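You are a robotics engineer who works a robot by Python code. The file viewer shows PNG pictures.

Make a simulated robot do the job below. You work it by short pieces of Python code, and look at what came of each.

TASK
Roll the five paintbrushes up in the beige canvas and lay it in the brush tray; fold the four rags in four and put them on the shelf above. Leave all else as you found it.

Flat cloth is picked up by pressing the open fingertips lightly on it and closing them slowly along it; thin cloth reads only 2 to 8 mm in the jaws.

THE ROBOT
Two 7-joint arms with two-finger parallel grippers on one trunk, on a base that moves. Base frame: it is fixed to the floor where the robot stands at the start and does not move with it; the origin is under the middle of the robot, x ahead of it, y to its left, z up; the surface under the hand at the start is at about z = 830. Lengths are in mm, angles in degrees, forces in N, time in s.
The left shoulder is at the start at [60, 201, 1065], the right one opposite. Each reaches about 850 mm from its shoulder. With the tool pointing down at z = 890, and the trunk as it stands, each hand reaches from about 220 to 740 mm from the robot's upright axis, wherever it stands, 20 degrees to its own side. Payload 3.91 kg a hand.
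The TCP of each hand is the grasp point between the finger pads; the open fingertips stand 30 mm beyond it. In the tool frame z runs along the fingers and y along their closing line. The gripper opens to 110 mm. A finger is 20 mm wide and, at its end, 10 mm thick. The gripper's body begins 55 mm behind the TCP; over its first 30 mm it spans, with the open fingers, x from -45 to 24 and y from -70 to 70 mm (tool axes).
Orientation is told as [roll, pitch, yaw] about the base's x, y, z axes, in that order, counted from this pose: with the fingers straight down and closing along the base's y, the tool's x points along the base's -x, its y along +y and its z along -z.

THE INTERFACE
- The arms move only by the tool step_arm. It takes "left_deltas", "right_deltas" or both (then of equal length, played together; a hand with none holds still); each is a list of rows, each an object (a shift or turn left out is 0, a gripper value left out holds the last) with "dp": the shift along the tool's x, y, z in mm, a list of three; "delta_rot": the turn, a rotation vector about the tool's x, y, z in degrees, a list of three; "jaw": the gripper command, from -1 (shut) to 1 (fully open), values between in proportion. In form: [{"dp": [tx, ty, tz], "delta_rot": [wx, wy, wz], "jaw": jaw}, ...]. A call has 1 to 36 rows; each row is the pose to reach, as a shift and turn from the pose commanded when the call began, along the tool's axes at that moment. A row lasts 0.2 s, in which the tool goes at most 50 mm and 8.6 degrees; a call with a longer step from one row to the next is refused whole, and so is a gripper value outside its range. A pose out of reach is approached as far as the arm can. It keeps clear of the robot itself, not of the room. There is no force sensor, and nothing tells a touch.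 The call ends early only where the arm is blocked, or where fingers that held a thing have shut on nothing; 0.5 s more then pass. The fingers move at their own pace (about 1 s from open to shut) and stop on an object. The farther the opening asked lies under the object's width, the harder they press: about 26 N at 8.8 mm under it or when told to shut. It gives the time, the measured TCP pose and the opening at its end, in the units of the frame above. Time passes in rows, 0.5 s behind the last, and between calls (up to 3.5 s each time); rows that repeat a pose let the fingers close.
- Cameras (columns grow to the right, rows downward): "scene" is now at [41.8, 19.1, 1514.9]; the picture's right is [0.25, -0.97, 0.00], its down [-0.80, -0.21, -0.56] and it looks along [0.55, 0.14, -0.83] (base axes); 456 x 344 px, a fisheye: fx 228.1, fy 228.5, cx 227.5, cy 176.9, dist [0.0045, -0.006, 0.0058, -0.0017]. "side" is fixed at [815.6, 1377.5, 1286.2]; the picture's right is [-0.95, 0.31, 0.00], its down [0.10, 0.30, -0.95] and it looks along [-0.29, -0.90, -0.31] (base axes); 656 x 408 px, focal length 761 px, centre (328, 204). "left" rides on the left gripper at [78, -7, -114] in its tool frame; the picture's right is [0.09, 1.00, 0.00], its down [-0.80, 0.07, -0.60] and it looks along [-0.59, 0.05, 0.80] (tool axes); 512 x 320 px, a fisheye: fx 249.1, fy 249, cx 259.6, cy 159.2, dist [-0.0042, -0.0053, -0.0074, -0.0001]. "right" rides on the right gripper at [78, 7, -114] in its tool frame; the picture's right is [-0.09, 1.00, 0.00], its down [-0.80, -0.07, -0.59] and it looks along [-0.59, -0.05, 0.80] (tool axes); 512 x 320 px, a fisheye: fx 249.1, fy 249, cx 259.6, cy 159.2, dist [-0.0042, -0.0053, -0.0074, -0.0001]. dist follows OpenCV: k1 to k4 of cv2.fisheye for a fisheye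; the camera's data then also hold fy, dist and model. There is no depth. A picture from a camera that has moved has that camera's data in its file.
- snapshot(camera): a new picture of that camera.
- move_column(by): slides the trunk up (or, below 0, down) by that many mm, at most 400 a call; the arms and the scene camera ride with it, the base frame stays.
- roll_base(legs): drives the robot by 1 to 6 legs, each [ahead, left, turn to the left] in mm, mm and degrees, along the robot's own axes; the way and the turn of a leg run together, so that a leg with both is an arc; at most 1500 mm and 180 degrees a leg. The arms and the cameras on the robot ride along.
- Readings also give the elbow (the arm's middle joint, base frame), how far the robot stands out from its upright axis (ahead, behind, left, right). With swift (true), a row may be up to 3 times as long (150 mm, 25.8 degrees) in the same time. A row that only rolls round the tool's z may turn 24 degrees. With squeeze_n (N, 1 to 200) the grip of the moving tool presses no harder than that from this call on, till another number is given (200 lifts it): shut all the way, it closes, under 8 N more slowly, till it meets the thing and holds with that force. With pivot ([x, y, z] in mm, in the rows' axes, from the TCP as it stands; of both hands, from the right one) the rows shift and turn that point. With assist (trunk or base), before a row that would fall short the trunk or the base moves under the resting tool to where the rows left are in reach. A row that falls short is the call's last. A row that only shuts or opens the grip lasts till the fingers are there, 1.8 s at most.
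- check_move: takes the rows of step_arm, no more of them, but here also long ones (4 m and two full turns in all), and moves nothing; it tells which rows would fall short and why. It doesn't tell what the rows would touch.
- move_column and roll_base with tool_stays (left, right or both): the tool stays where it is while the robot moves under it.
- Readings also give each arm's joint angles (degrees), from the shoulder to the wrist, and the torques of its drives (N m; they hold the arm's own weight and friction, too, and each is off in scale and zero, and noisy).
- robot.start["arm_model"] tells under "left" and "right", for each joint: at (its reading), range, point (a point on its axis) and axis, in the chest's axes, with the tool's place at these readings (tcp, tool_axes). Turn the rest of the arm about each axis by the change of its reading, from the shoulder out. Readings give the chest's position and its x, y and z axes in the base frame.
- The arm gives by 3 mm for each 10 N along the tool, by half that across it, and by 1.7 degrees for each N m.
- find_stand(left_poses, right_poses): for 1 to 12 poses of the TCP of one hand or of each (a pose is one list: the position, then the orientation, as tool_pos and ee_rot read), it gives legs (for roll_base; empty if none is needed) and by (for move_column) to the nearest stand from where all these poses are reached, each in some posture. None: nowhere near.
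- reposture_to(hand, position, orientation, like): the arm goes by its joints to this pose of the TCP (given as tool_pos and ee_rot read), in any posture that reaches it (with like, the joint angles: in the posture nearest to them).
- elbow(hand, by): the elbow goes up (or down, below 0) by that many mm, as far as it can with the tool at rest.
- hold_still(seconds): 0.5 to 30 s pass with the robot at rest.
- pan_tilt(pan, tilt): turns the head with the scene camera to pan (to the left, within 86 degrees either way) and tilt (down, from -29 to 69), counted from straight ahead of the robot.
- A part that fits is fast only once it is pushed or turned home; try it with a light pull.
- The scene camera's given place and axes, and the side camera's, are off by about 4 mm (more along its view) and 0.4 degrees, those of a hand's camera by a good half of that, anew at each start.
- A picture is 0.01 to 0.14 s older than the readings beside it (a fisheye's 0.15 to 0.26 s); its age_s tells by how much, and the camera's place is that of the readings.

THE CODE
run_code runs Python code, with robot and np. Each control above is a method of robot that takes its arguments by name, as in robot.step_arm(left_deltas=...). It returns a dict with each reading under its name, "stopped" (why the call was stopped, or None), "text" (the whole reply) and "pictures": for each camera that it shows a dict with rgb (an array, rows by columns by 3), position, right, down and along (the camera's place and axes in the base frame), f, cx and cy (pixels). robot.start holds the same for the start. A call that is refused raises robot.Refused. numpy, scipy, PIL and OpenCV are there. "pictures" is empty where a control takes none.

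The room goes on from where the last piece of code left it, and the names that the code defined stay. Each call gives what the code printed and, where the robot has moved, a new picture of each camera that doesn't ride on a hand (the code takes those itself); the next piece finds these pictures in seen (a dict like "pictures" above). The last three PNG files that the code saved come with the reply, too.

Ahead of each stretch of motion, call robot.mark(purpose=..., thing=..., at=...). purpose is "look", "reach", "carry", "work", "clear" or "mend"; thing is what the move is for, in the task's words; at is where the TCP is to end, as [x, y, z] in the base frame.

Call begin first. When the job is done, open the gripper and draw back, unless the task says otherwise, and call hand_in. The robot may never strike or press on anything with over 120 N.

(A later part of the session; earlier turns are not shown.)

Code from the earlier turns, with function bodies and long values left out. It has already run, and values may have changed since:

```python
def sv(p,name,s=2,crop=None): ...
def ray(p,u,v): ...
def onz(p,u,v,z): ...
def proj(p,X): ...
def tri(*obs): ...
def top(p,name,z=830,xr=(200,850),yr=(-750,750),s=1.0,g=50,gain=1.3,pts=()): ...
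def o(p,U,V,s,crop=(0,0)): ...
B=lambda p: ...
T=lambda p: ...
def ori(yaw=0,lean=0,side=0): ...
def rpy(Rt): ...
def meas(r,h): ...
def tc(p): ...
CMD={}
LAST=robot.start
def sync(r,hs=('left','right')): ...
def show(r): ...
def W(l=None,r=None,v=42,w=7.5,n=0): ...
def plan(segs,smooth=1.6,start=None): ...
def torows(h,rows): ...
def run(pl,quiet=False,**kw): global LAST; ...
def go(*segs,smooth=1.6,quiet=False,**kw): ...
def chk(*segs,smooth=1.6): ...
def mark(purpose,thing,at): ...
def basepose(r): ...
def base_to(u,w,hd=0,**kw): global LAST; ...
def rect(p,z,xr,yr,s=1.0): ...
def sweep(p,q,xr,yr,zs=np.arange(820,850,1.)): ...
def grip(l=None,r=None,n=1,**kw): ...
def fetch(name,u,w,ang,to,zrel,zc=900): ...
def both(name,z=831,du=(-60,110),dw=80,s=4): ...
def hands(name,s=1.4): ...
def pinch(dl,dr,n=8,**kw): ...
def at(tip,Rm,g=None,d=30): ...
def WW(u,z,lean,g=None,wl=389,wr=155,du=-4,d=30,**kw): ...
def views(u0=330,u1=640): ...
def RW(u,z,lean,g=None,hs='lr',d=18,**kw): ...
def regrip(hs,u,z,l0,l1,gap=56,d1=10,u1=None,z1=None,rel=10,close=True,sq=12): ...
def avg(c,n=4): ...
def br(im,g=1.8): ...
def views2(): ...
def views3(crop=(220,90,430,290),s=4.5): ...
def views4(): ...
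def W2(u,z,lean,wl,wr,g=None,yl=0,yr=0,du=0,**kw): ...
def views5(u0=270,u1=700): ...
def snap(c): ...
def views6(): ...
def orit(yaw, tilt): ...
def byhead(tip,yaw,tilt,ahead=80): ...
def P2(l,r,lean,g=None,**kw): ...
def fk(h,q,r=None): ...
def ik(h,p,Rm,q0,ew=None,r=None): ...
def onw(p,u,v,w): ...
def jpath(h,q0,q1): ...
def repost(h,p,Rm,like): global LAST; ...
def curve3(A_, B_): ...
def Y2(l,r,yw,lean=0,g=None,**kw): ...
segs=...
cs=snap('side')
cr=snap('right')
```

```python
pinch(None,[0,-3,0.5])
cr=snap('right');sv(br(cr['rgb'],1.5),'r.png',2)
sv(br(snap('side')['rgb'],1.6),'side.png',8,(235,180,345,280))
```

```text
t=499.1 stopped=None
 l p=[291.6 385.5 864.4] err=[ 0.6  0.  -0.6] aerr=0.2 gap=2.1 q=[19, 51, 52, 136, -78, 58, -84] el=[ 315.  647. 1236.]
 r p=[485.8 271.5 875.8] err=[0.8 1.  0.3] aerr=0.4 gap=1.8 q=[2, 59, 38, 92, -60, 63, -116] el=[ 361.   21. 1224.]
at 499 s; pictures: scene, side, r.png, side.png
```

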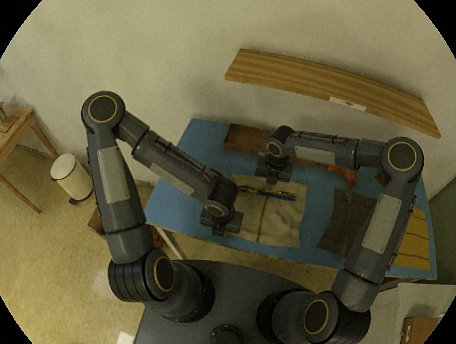

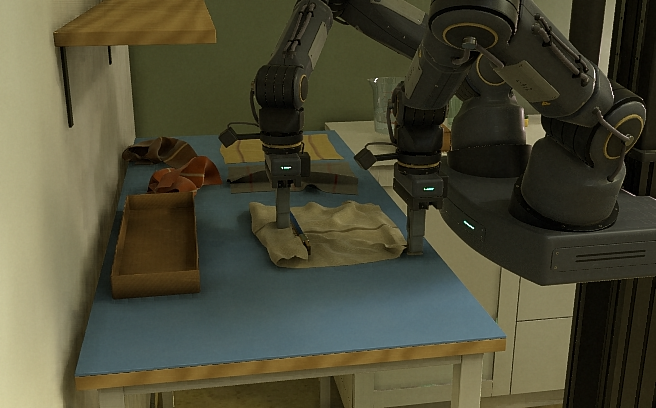

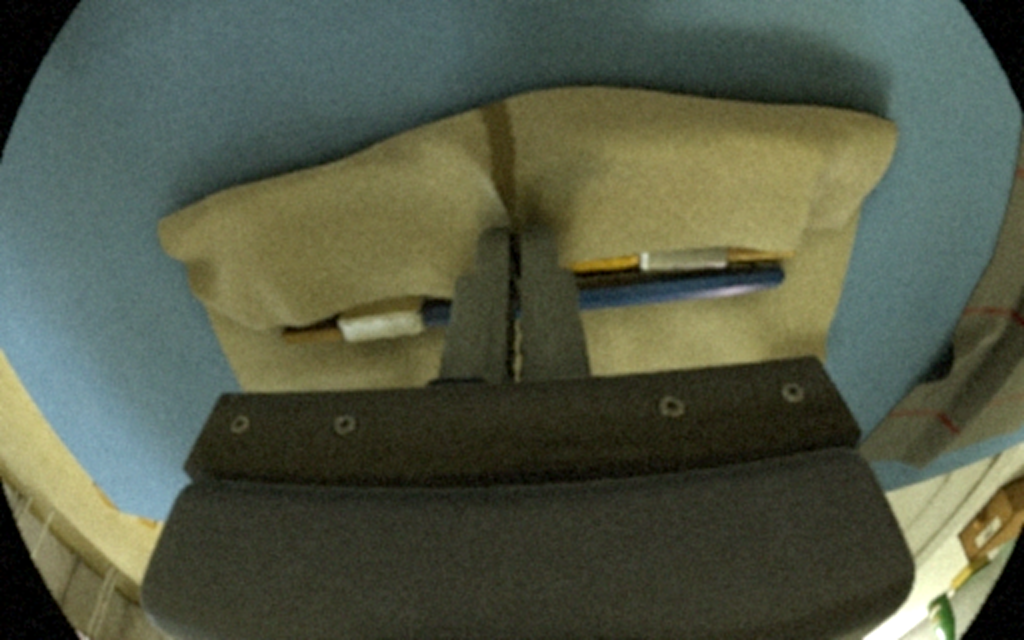

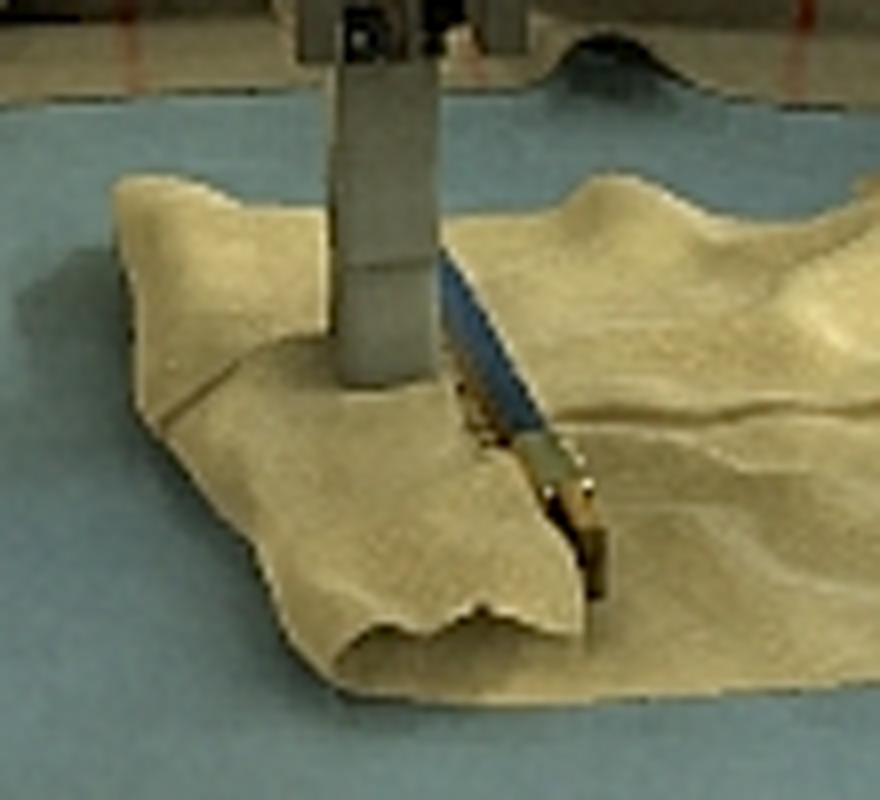

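```python
mark('mend','beige canvas',[452,280,880])
go(W(r=([483,275,893],ori(178),None),v=7),W(r=([455,280,893],ori(175),None),v=8),W(r=([451,280,879],ori(175),None),v=7))
cr=snap('right');sv(br(cr['rgb'],1.5),'r.png',2)
top(cr,'top.png',848,(410,560),(120,440),3.5,20,gain=1.6)
sv(br(snap('side')['rgb'],1.6),'side.png',8,(235,180,345,280))
```

```text
t=501.4 stopped=None
 l p=[291.6 385.4 864.4] err=[ 0.6 -0.1 -0.6] aerr=0.2 gap=2.1 q=[19, 51, 52, 136, -78, 58, -84] el=[ 315.  647. 1236.]
 r p=[451.8 280.6 878.5] err=[ 0.8  0.6 -0.5] aerr=0.2 gap=1.8 q=[0, 56, 37, 99, -59, 60, -106] el=[ 354.   27. 1240.]
at 501 s; pictures: scene, side, r.png, top.png, side.png
```

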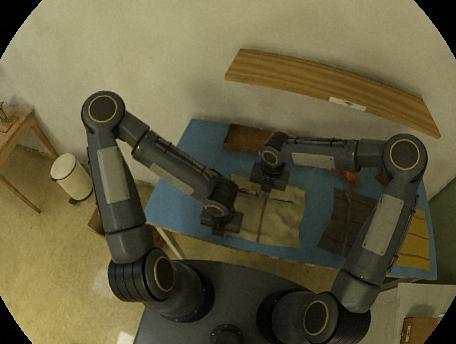

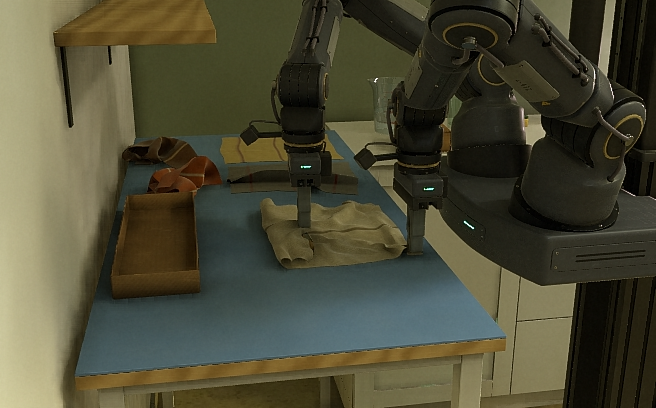

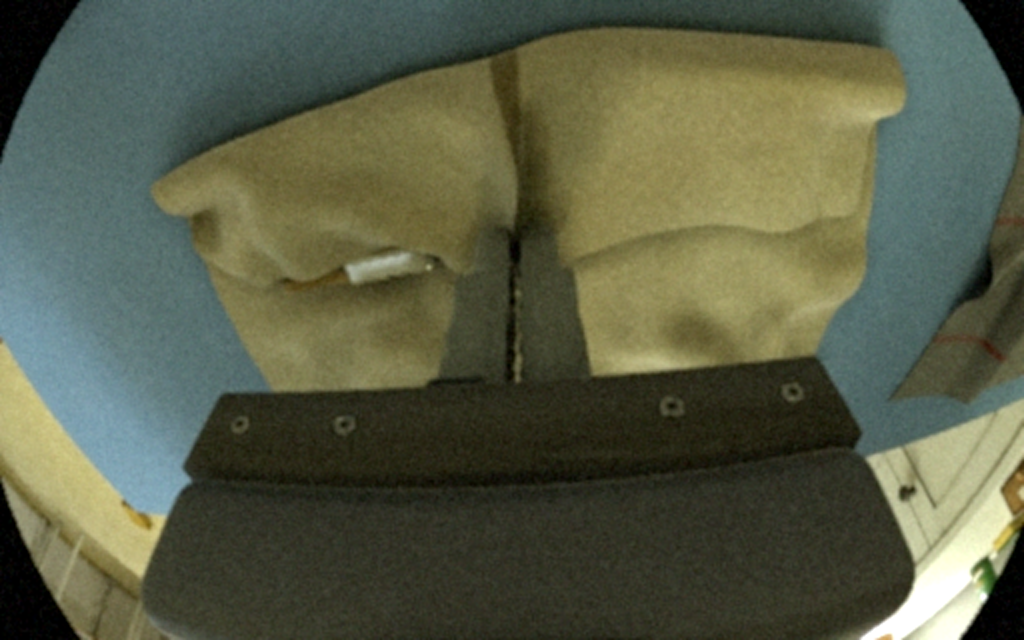

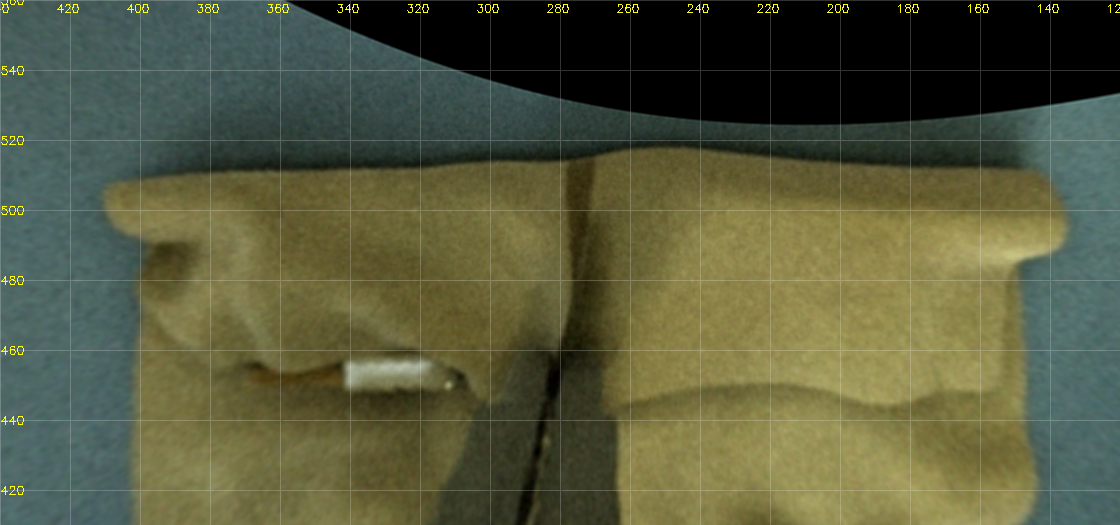

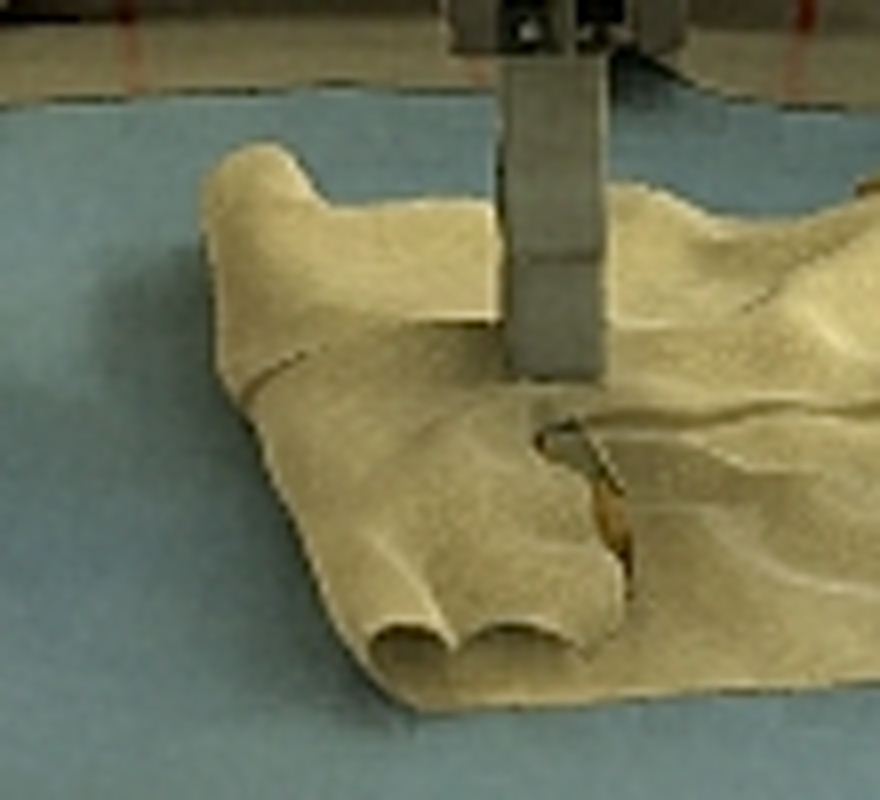

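```python
mark('mend','beige canvas',[449,284,880])
go(W(r=at([459,285,874],ori(180,0,20)),v=7,w=5),W(r=at([450,287,868],ori(184,0,20)),v=6),W(r=at([447,285,850],ori(182,0,0)),v=6,w=5))
cr=snap('right');sv(br(cr['rgb'],1.5),'r.png',2)
top(cr,'top.png',848,(410,560),(120,440),3.5,20,gain=1.6)
sv(br(snap('side')['rgb'],1.6),'side.png',8,(235,180,345,280))
```

```text
t=504.1 stopped=None
 l p=[291.6 385.5 864.3] err=[ 0.6  0.  -0.7] aerr=0.2 gap=2.1 q=[19, 51, 52, 136, -78, 58, -84] el=[ 317.  646. 1237.]
 r p=[448.1 286.  880.1] err=[1.1 1.  0.1] aerr=0.4 gap=1.8 q=[0, 57, 38, 99, -60, 61, -111] el=[ 356.   28. 1237.]
at 504 s; pictures: scene, side, r.png, top.png, side.png
```

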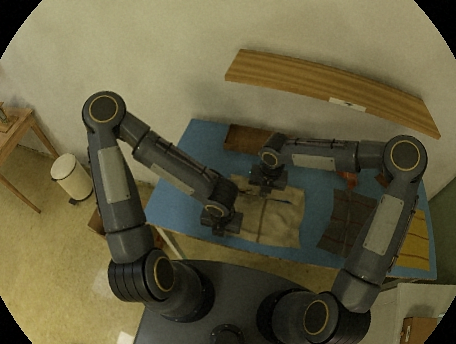

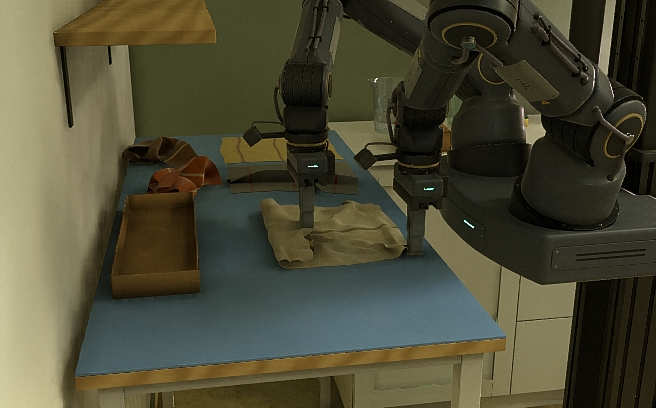

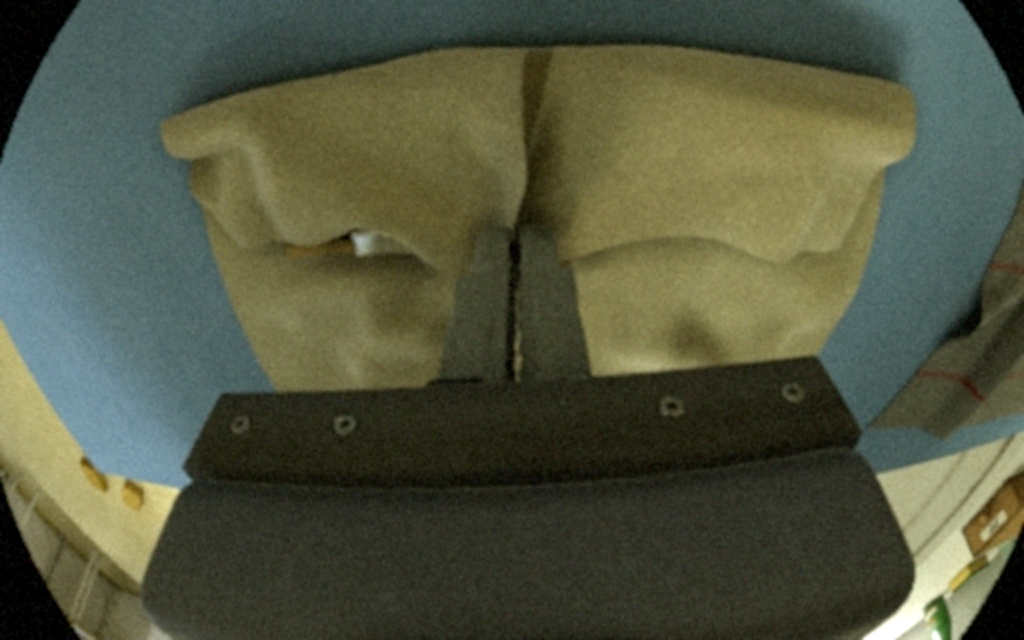

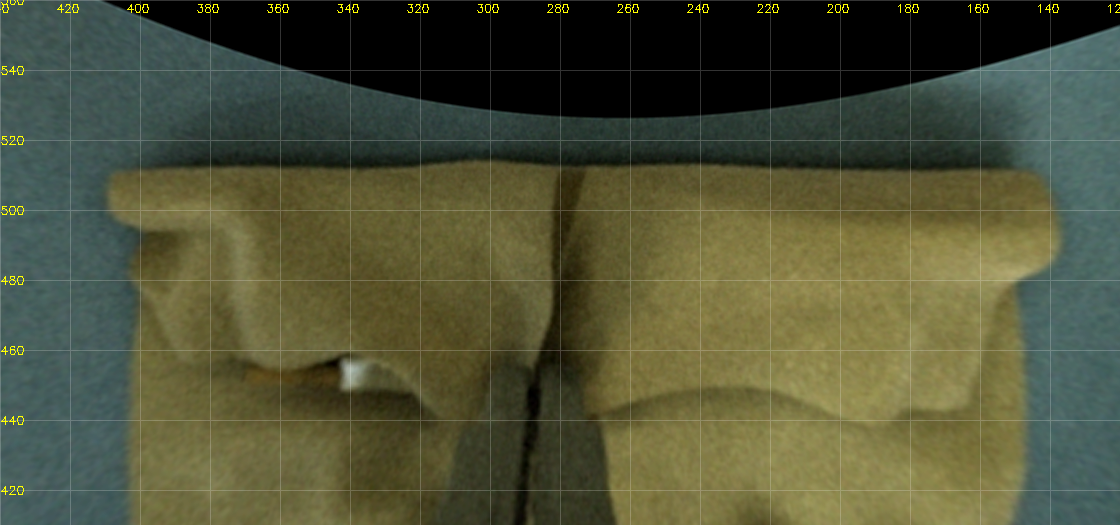

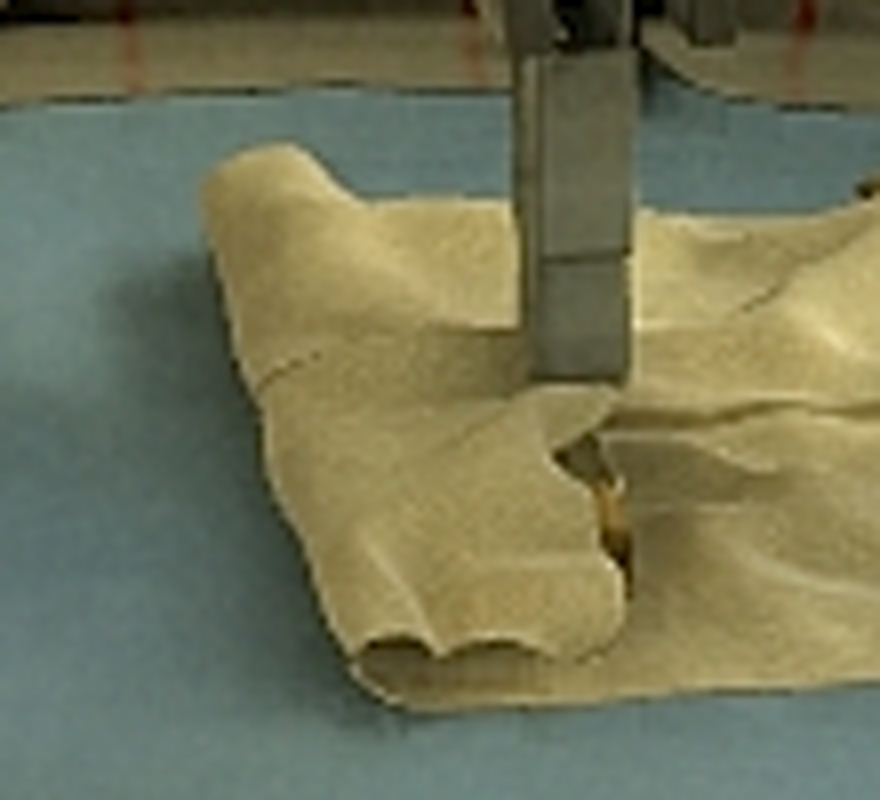

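```python
mark('clear','beige canvas',[447,287,905])
go(W(r=at([447,287,848],ori(182),42),n=4),quiet=True)
go(W(r=([447,285,910],ori(180),40),v=16),quiet=True)
cr=snap('right');top(cr,'top0.png',848,(410,560),(120,440),3.5,20,gain=1.6)
mark('reach','beige canvas',[296,166,890])
go(W(r=([330,185,908],ori(180),36),v=36),W(r=([296,166,888],ori(180),36),v=18))
cr=snap('right')
both('both.png',831,(-40,90),70,4)
sv(br(snap('side')['rgb'],1.6),'side.png',5,(225,170,445,290))
```

```text
t=510.8 stopped=None
 l p=[291.6 385.1 864.4] err=[ 0.6 -0.4 -0.6] aerr=0.3 gap=2.1 q=[19, 51, 52, 136, -78, 58, -84] el=[ 316.  647. 1236.]
 r p=[296.3 165.8 887.5] err=[ 0.3 -0.2 -0.5] aerr=0.3 gap=38.0 q=[15, 34, 40, 137, -64, 45, -100] el=[ 253.  -53. 1312.]
at 511 s; pictures: scene, side, top0.png, both.png, side.png
```

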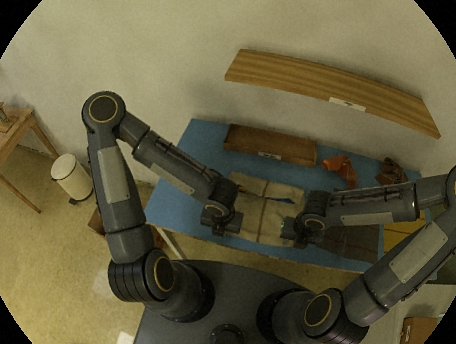

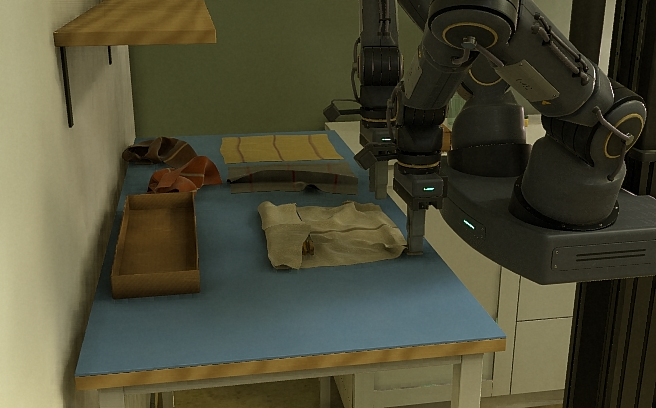

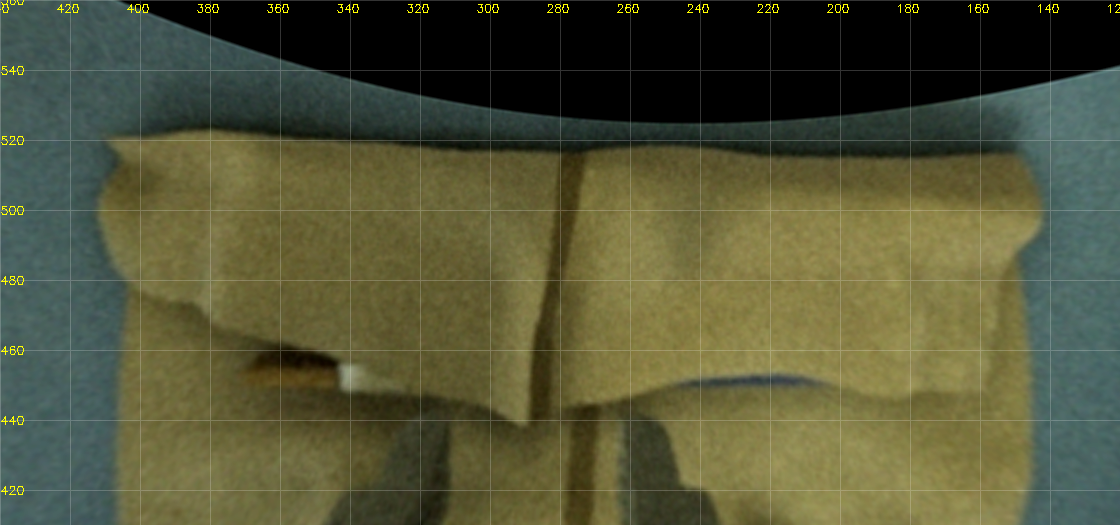

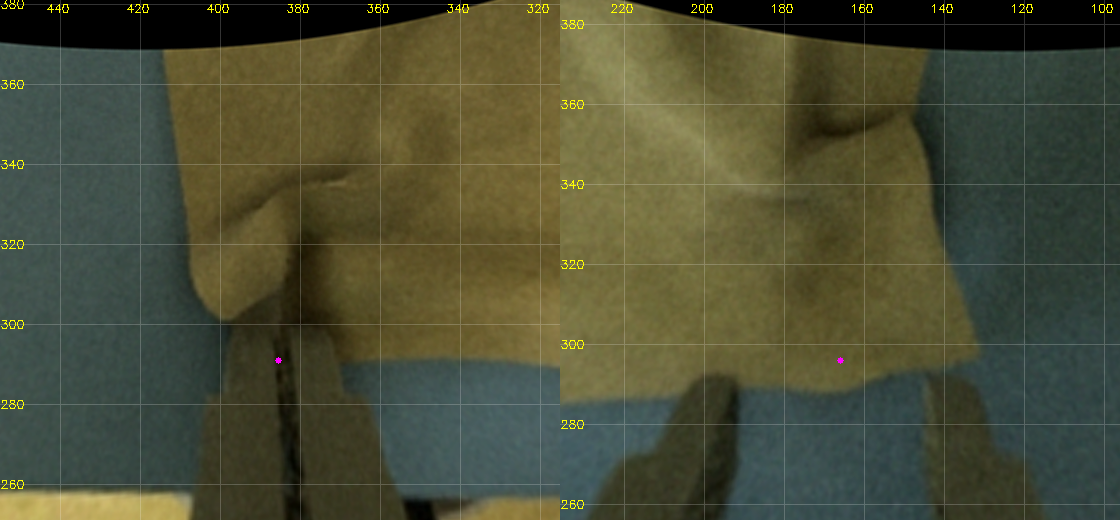

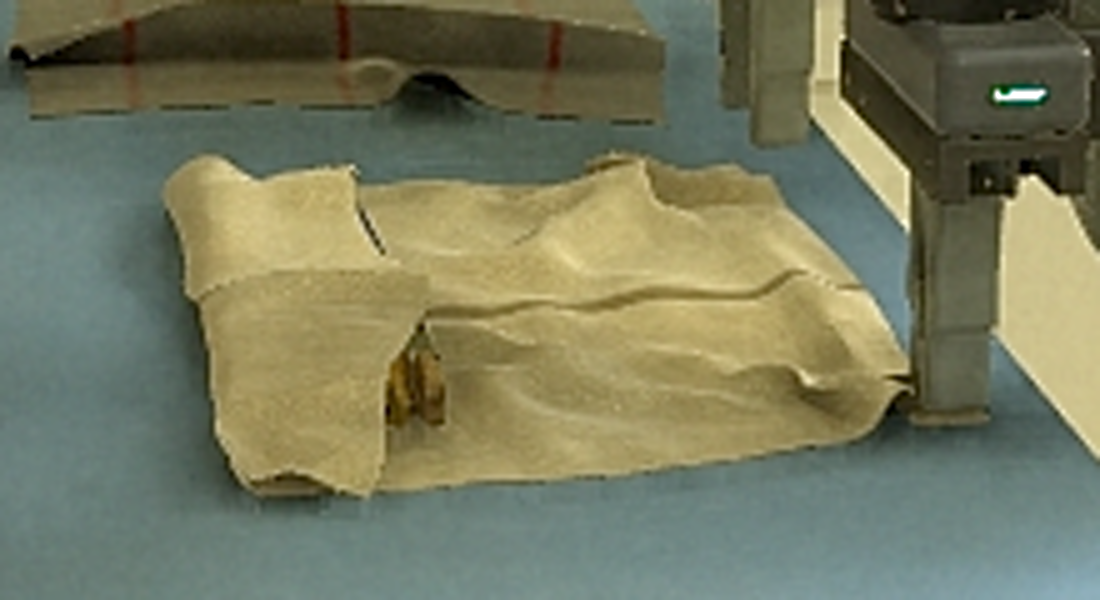

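```python
mark('mend','beige canvas',[292,400,885])
go(W(l=([291,385.5,861],ori(-180),0),v=5),W(l=([291,401,861],ori(-180),34),n=4),W(l=([292,401,885],ori(-180),36),v=14),quiet=True)
pl={'left':[(CMD['left'][0],ori(-180+a),36) for a in (12,34,56,79,101,124,146,168,180)],'right':[(CMD['right'][0],ori(180-a),36) for a in (12,34,56,79,101,124,146,168,180)]}
r=robot.check_move(**{h+'_deltas':torows(h,pl[h]) for h in pl});print(r['text'])
run(pl)
both('both.png',831,(-40,90),70,4)
top(snap('scene'),'top.png',840,(250,600),(80,480),3,50)
```

```text
every row is in reach
t=515.3 stopped=None
 l p=[292.3 400.2 883.8] err=[ 0.3 -0.8 -1.2] aerr=0.6 gap=34.8 q=[3, 33, 30, 137, -61, 41, 81] el=[ 254.  597. 1327.]
 r p=[296.6 165.9 887.1] err=[ 0.6 -0.1 -0.9] aerr=0.5 gap=38.0 q=[-14, 27, 7, 137, -46, 32, 64] el=[ 223.   21. 1359.]
at 515 s; pictures: scene, side, both.png, top.png
```

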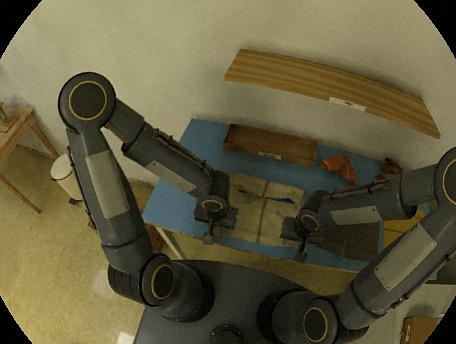

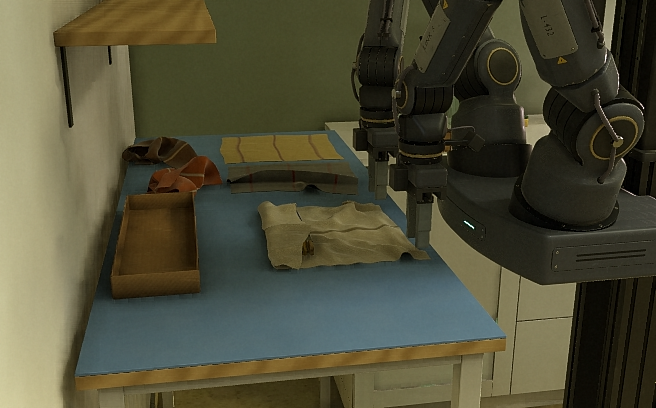

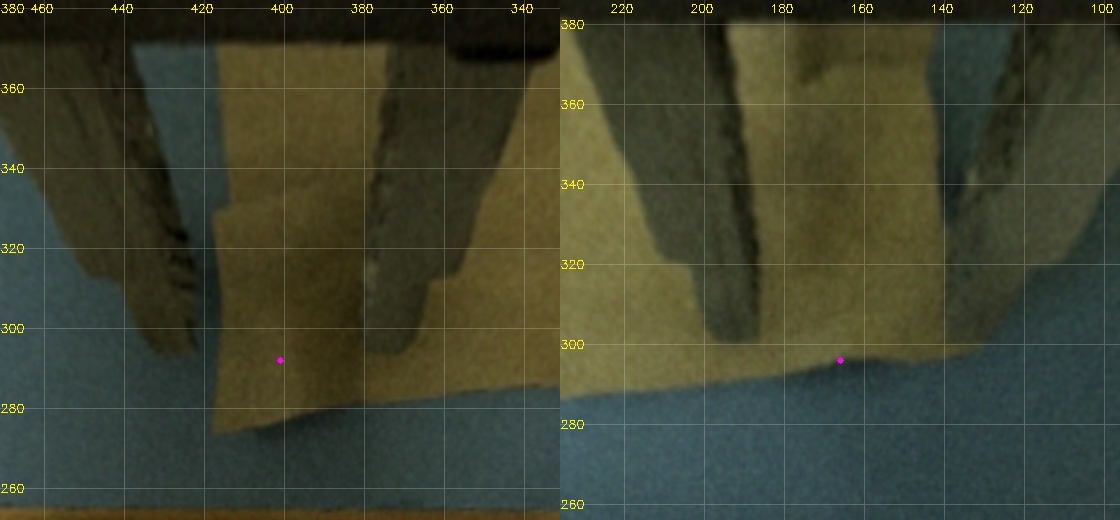

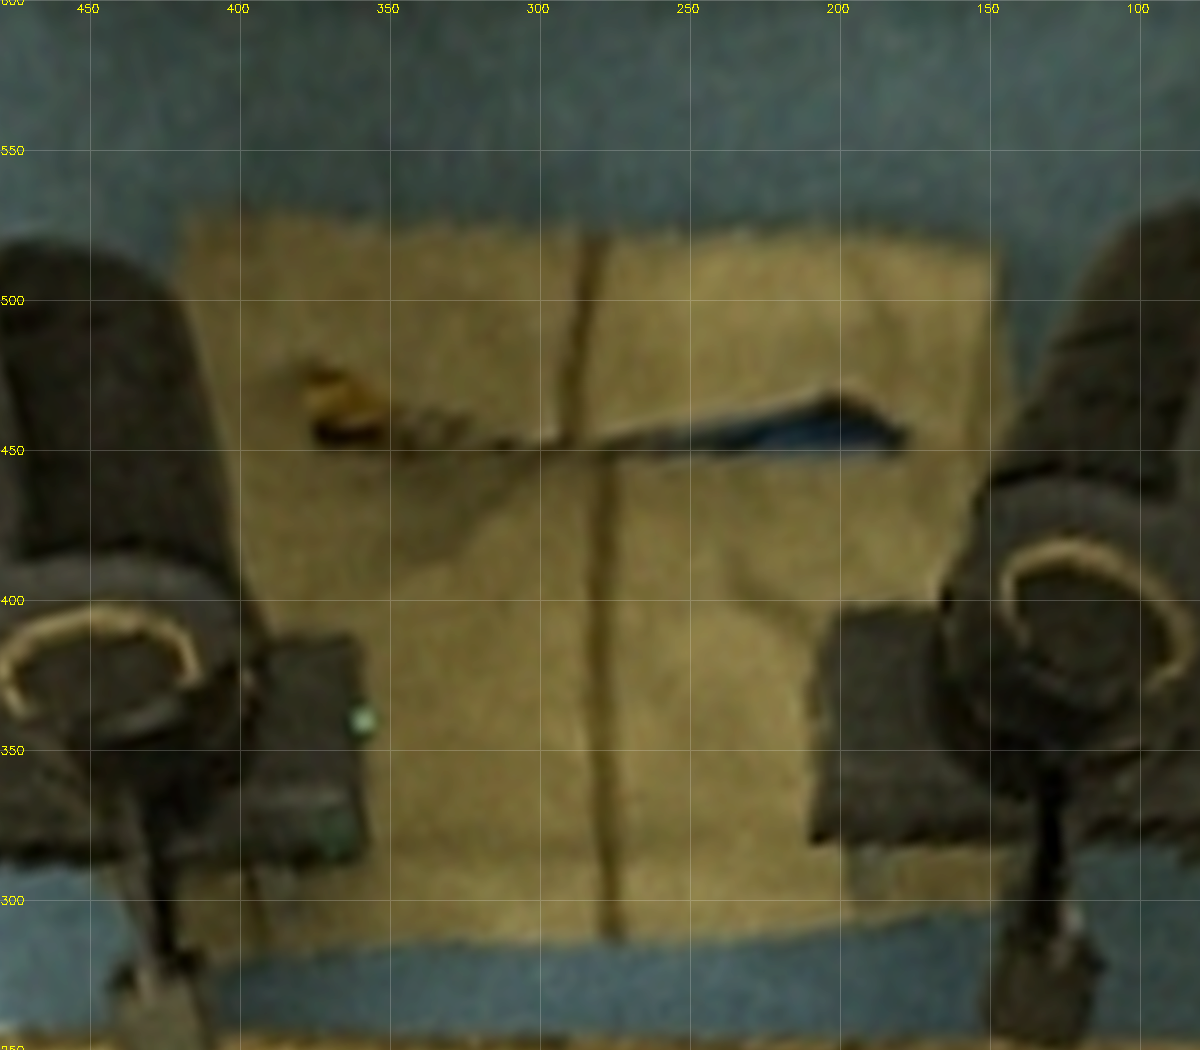

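```python
mark('reach','beige canvas',[297,175,859])
go(W(l=([284,393,872],ori(0),36),r=([297,159,872],ori(0),36),v=10),W(l=([283.5,393,859],ori(0),36),r=([297,159,859],ori(0),36),v=7),quiet=True)
pinch([0,-16,0],[0,16,0])
segs=[Y2([290,377,860],[303,175,860],6,v=14),Y2([330,376,920],[340,176,915],55,v=20,w=8),Y2([392,376,960],[396,176,952],105,v=20,w=8),
      Y2([457,376,964],[455,176,955],150,v=20,w=8),Y2([512,376,938],[506,176,930],180,v=20,w=8),Y2([548,377,892],[539,175,888],180,v=16)]
chk(*segs)
mark('work','beige canvas',[539,175,918])
go(*segs)
hands('hands.png')
sv(br(snap('side')['rgb'],1.6),'side.png',6,(200,150,370,290))
top(snap('scene'),'top.png',850,(350,680),(80,480),3,50)
```

```text
t=520.4 stopped=stopped in row 10 (right hand): the arm was blocked; the commanded pose is now the measured one
 l p=[283.5 376.4 861.3] err=[ 0.  -0.6  2.3] aerr=0.5 gap=2.1 q=[-4, 40, 26, 137, -68, 38, 92] el=[ 285.  566. 1314.]
 r p=[297.6 175.2 861.3] err=[0.6 0.2 2.3] aerr=0.2 gap=8.6 q=[-18, 34, 2, 137, -53, 26, 71] el=[ 251.   47. 1348.]
clock: 520.4
left_tool_pos: [327.3, 339.0, 861.3]
left_ee_rot: [0.2, -0.4, -6.8]
left_finger_gap: 2.1
left_joint angles: [-4.4, 39.9, 26.2, 136.7, -67.9, 37.9, 92.0]
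left_joint torques: [-2.47, -9.16, 1.28, -1.64, -0.1, -0.1, 0.01]
left_elbow: [352.0, 527.0, 1314.0]
right_tool_pos: [316.7, 137.6, 861.3]
right_ee_rot: [0.1, -0.1, -7.1]
right_finger_gap: 8.6
right_joint angles: [-17.7, 33.7, 2.2, 136.9, -52.6, 25.6, 70.9]
right_joint torques: [-2.14, -7.39, 0.51, -2.16, -0.1, -0.13, -0.07]
right_elbow: [255.0, 16.0, 1348.0]
left joints allow a turn about the tool's z of: [270.0, -210.0]
right joints allow a turn about the tool's z of: [220.0, -260.0]
trunk travel left (down, up): [-509.0, 81.0]
robot x, y, heading: [46.1, 283.3, -6.6]
stands out: [360.0, 290.0, 350.0, 320.0]
chest position: [47.3, 286.5, 1064.2]
chest axes: [[0.9932, -0.1164, -0.0012], [0.1164, 0.9932, 0.0], [0.0012, -0.0001, 1.0]]
head pan, tilt: [14.4, 55.5]
stopped in row 10 (right hand): the arm was blocked; the commanded pose is now the measured one
Traceback (most recent call last):
  File "code112", line 3, in <module>
    pinch([0,-16,0],[0,16,0])
    ~~~~~^^^^^^^^^^^^^^^^^^^^
  File "code19", line 14, in pinch
    return run(pl,**kw)
  File "code5", line 45, in run
    show(r);print(r['text']);raise RuntimeError('move fell short')
                             ^^^^^^^^^^^^^^^^^^^^^^^^^^^^^^^^^^^^^
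RuntimeError: move fell short
at 521 s; pictures: scene, side
```

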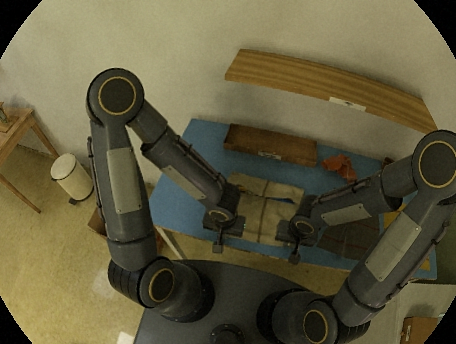

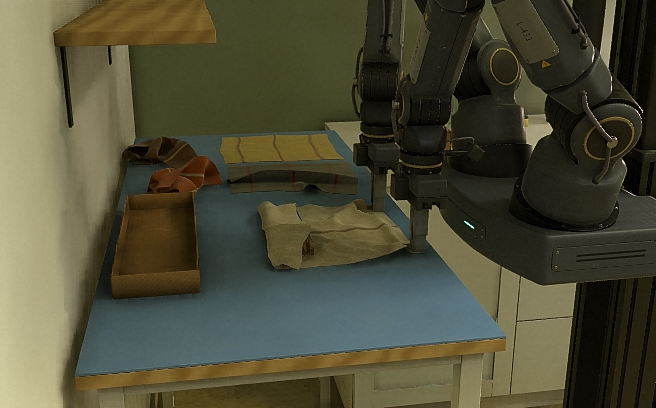

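```python
sync(LAST,('right',))
hands('hands.png',2)
both('both.png',831,(-40,90),70,4)
```

```text
at 521 s; pictures: both.png
```

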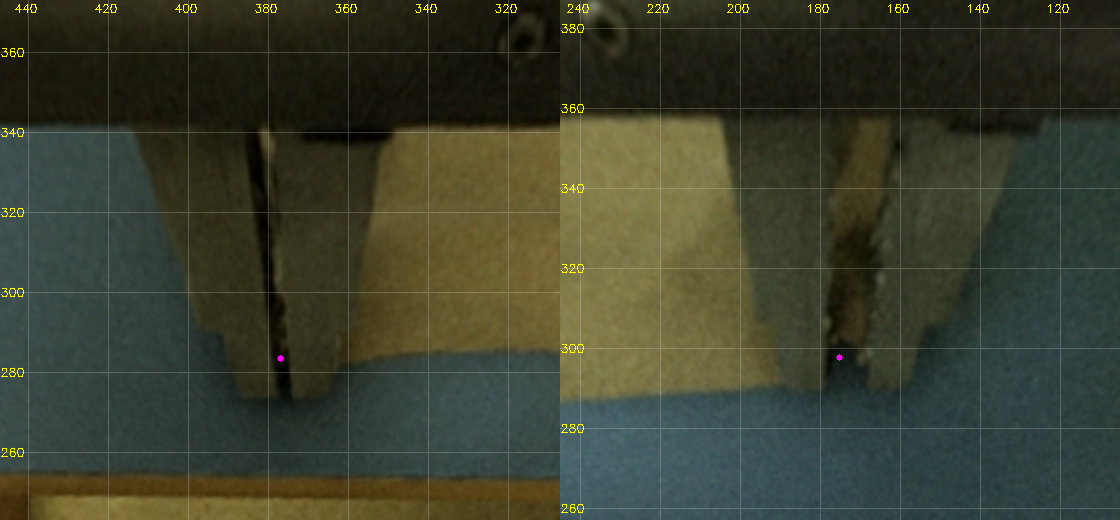

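```python
mark('reach','beige canvas',[297,175,861])
r=grip(r=0,n=1)
both('both.png',831,(-40,90),70,4)
```

```text
t=520.8 stopped=None
 l p=[283.6 376.4 861.3] err=[ 0.1 -0.6  2.3] aerr=0.5 gap=2.1 q=[-4, 40, 26, 137, -68, 38, 92] el=[ 285.  566. 1314.]
 r p=[297.6 175.2 861.3] err=[0. 0. 0.] aerr=0.0 gap=8.6 q=[-18, 34, 2, 137, -53, 26, 71] el=[ 251.   48. 1348.]
at 521 s; pictures: scene, side, both.png
```

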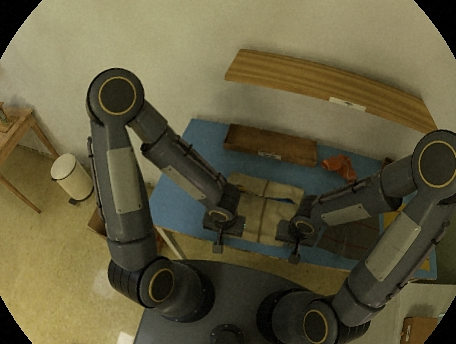

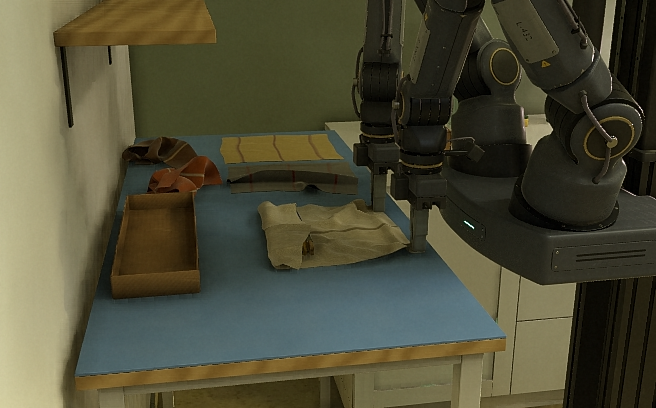

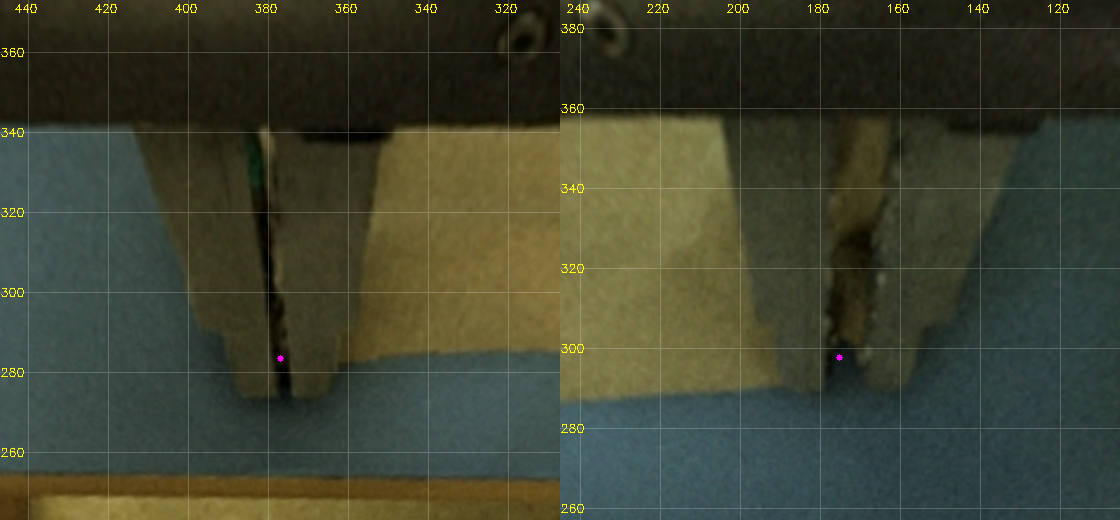

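```python
mark('work','beige canvas',[303,175,890])
go(Y2([290,377,860],[303,175,860],6,v=10))
hands('hands.png')
sv(br(snap('side')['rgb'],1.6),'side.png',6,(280,150,450,290))
```

```text
t=522.2 stopped=None
 l p=[289.8 376.5 892. ] err=[-0.2 -0.5  2. ] aerr=0.2 gap=2.1 q=[-1, 35, 33, 135, -58, 43, 77] el=[ 261.  586. 1327.]
 r p=[302.7 174.9 889.5] err=[-0.3 -0.1 -0.5] aerr=0.2 gap=8.6 q=[-13, 28, 9, 136, -46, 33, 58] el=[ 228.   22. 1357.]
at 522 s; pictures: scene, side, hands.png, side.png
```

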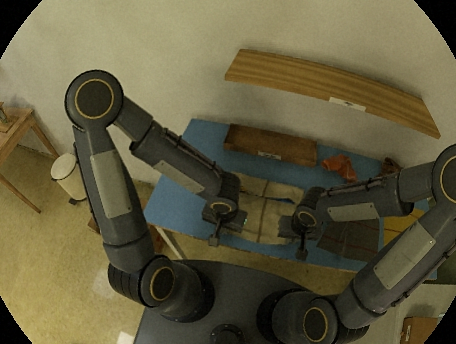

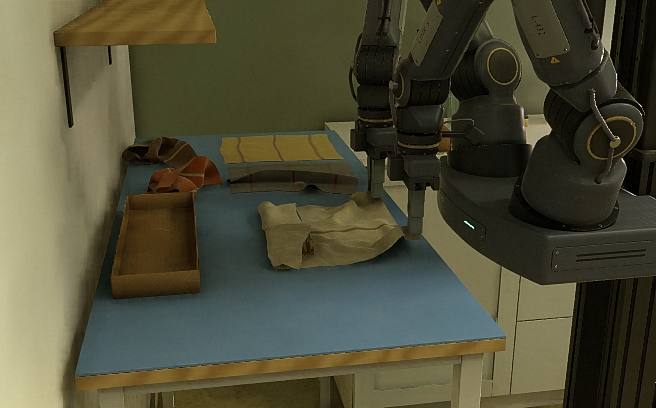

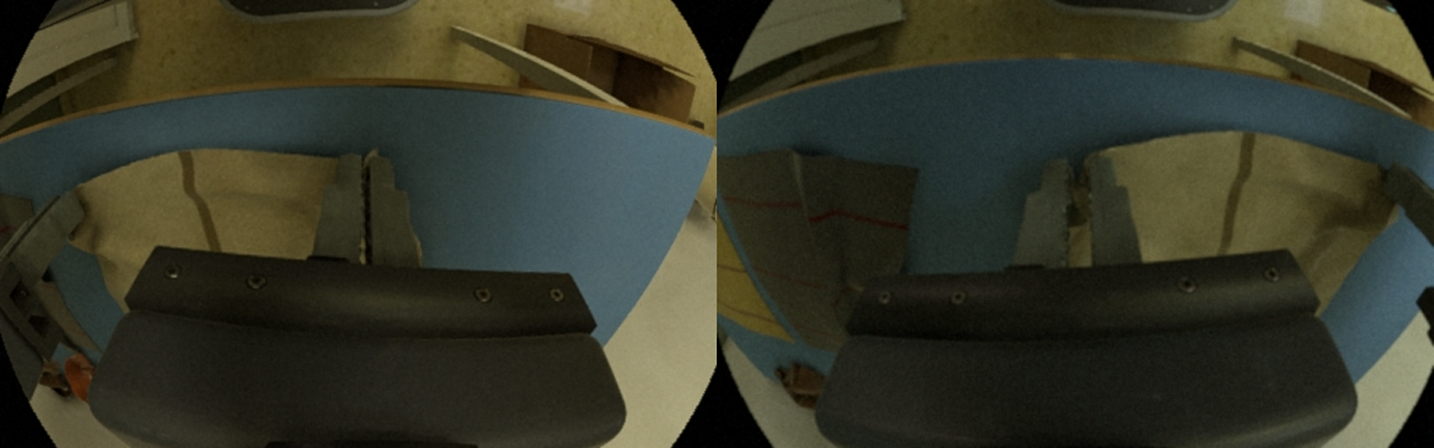

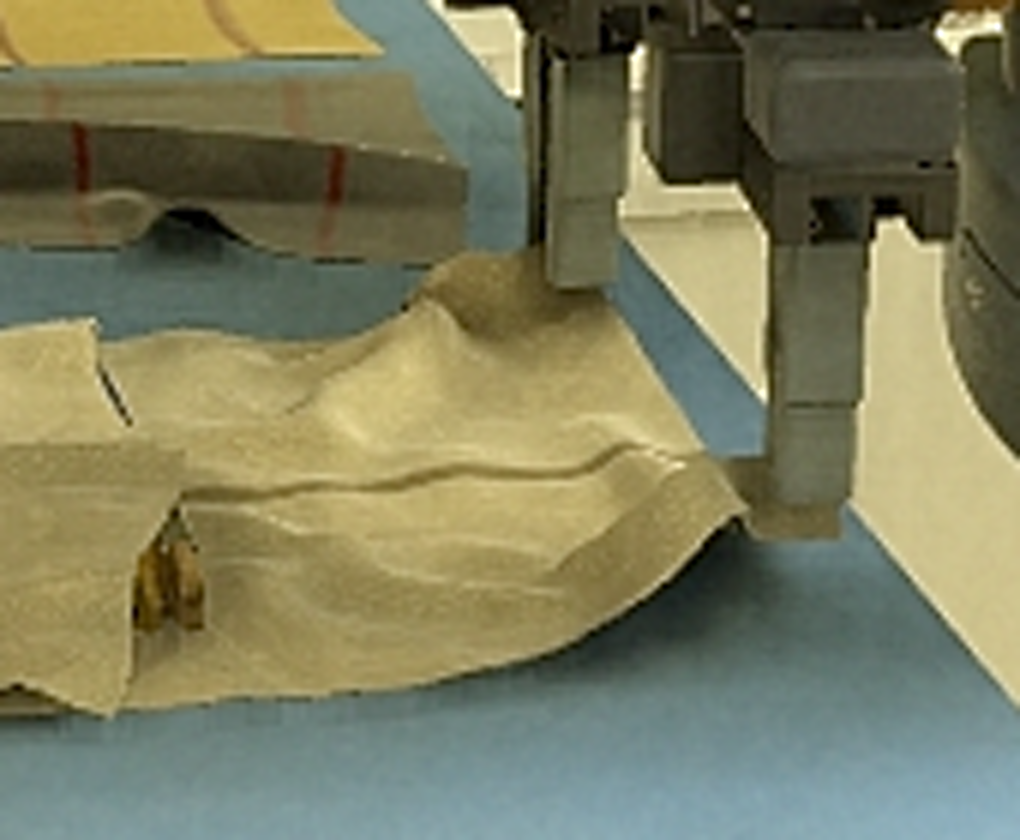

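```python
CMD['left'][0]=CMD['left'][0]+np.array([0,-0.5,2.3])
segs=[Y2([330,376,920],[340,176,915],55,v=20,w=8),Y2([392,376,960],[396,176,952],105,v=20,w=8),
      Y2([457,376,964],[455,176,955],150,v=20,w=8),Y2([505,376,942],[500,176,934],180,v=20,w=8)]
chk(*segs)
mark('work','beige canvas',[500,176,964])
go(*segs)
hands('hands.png')
sv(br(snap('side')['rgb'],1.6),'side.png',6,(200,130,370,290))
top(snap('scene'),'top.png',850,(350,680),(80,480),3,50)
```

```text
24 rows: every row is in reach
t=527.5 stopped=None
 l p=[504.2 375.5 972.9] err=[-0.8 -0.5  0.9] aerr=0.7 gap=2.1 q=[18, 57, 64, 90, -66, 85, -121] el=[ 338.  641. 1206.]
 r p=[499.5 175.8 963.2] err=[-0.5 -0.2 -0.8] aerr=0.2 gap=5.7 q=[15, 45, 45, 94, -52, 71, -130] el=[ 303.  -50. 1268.]
at 527 s; pictures: scene, side, hands.png, side.png, top.png
```

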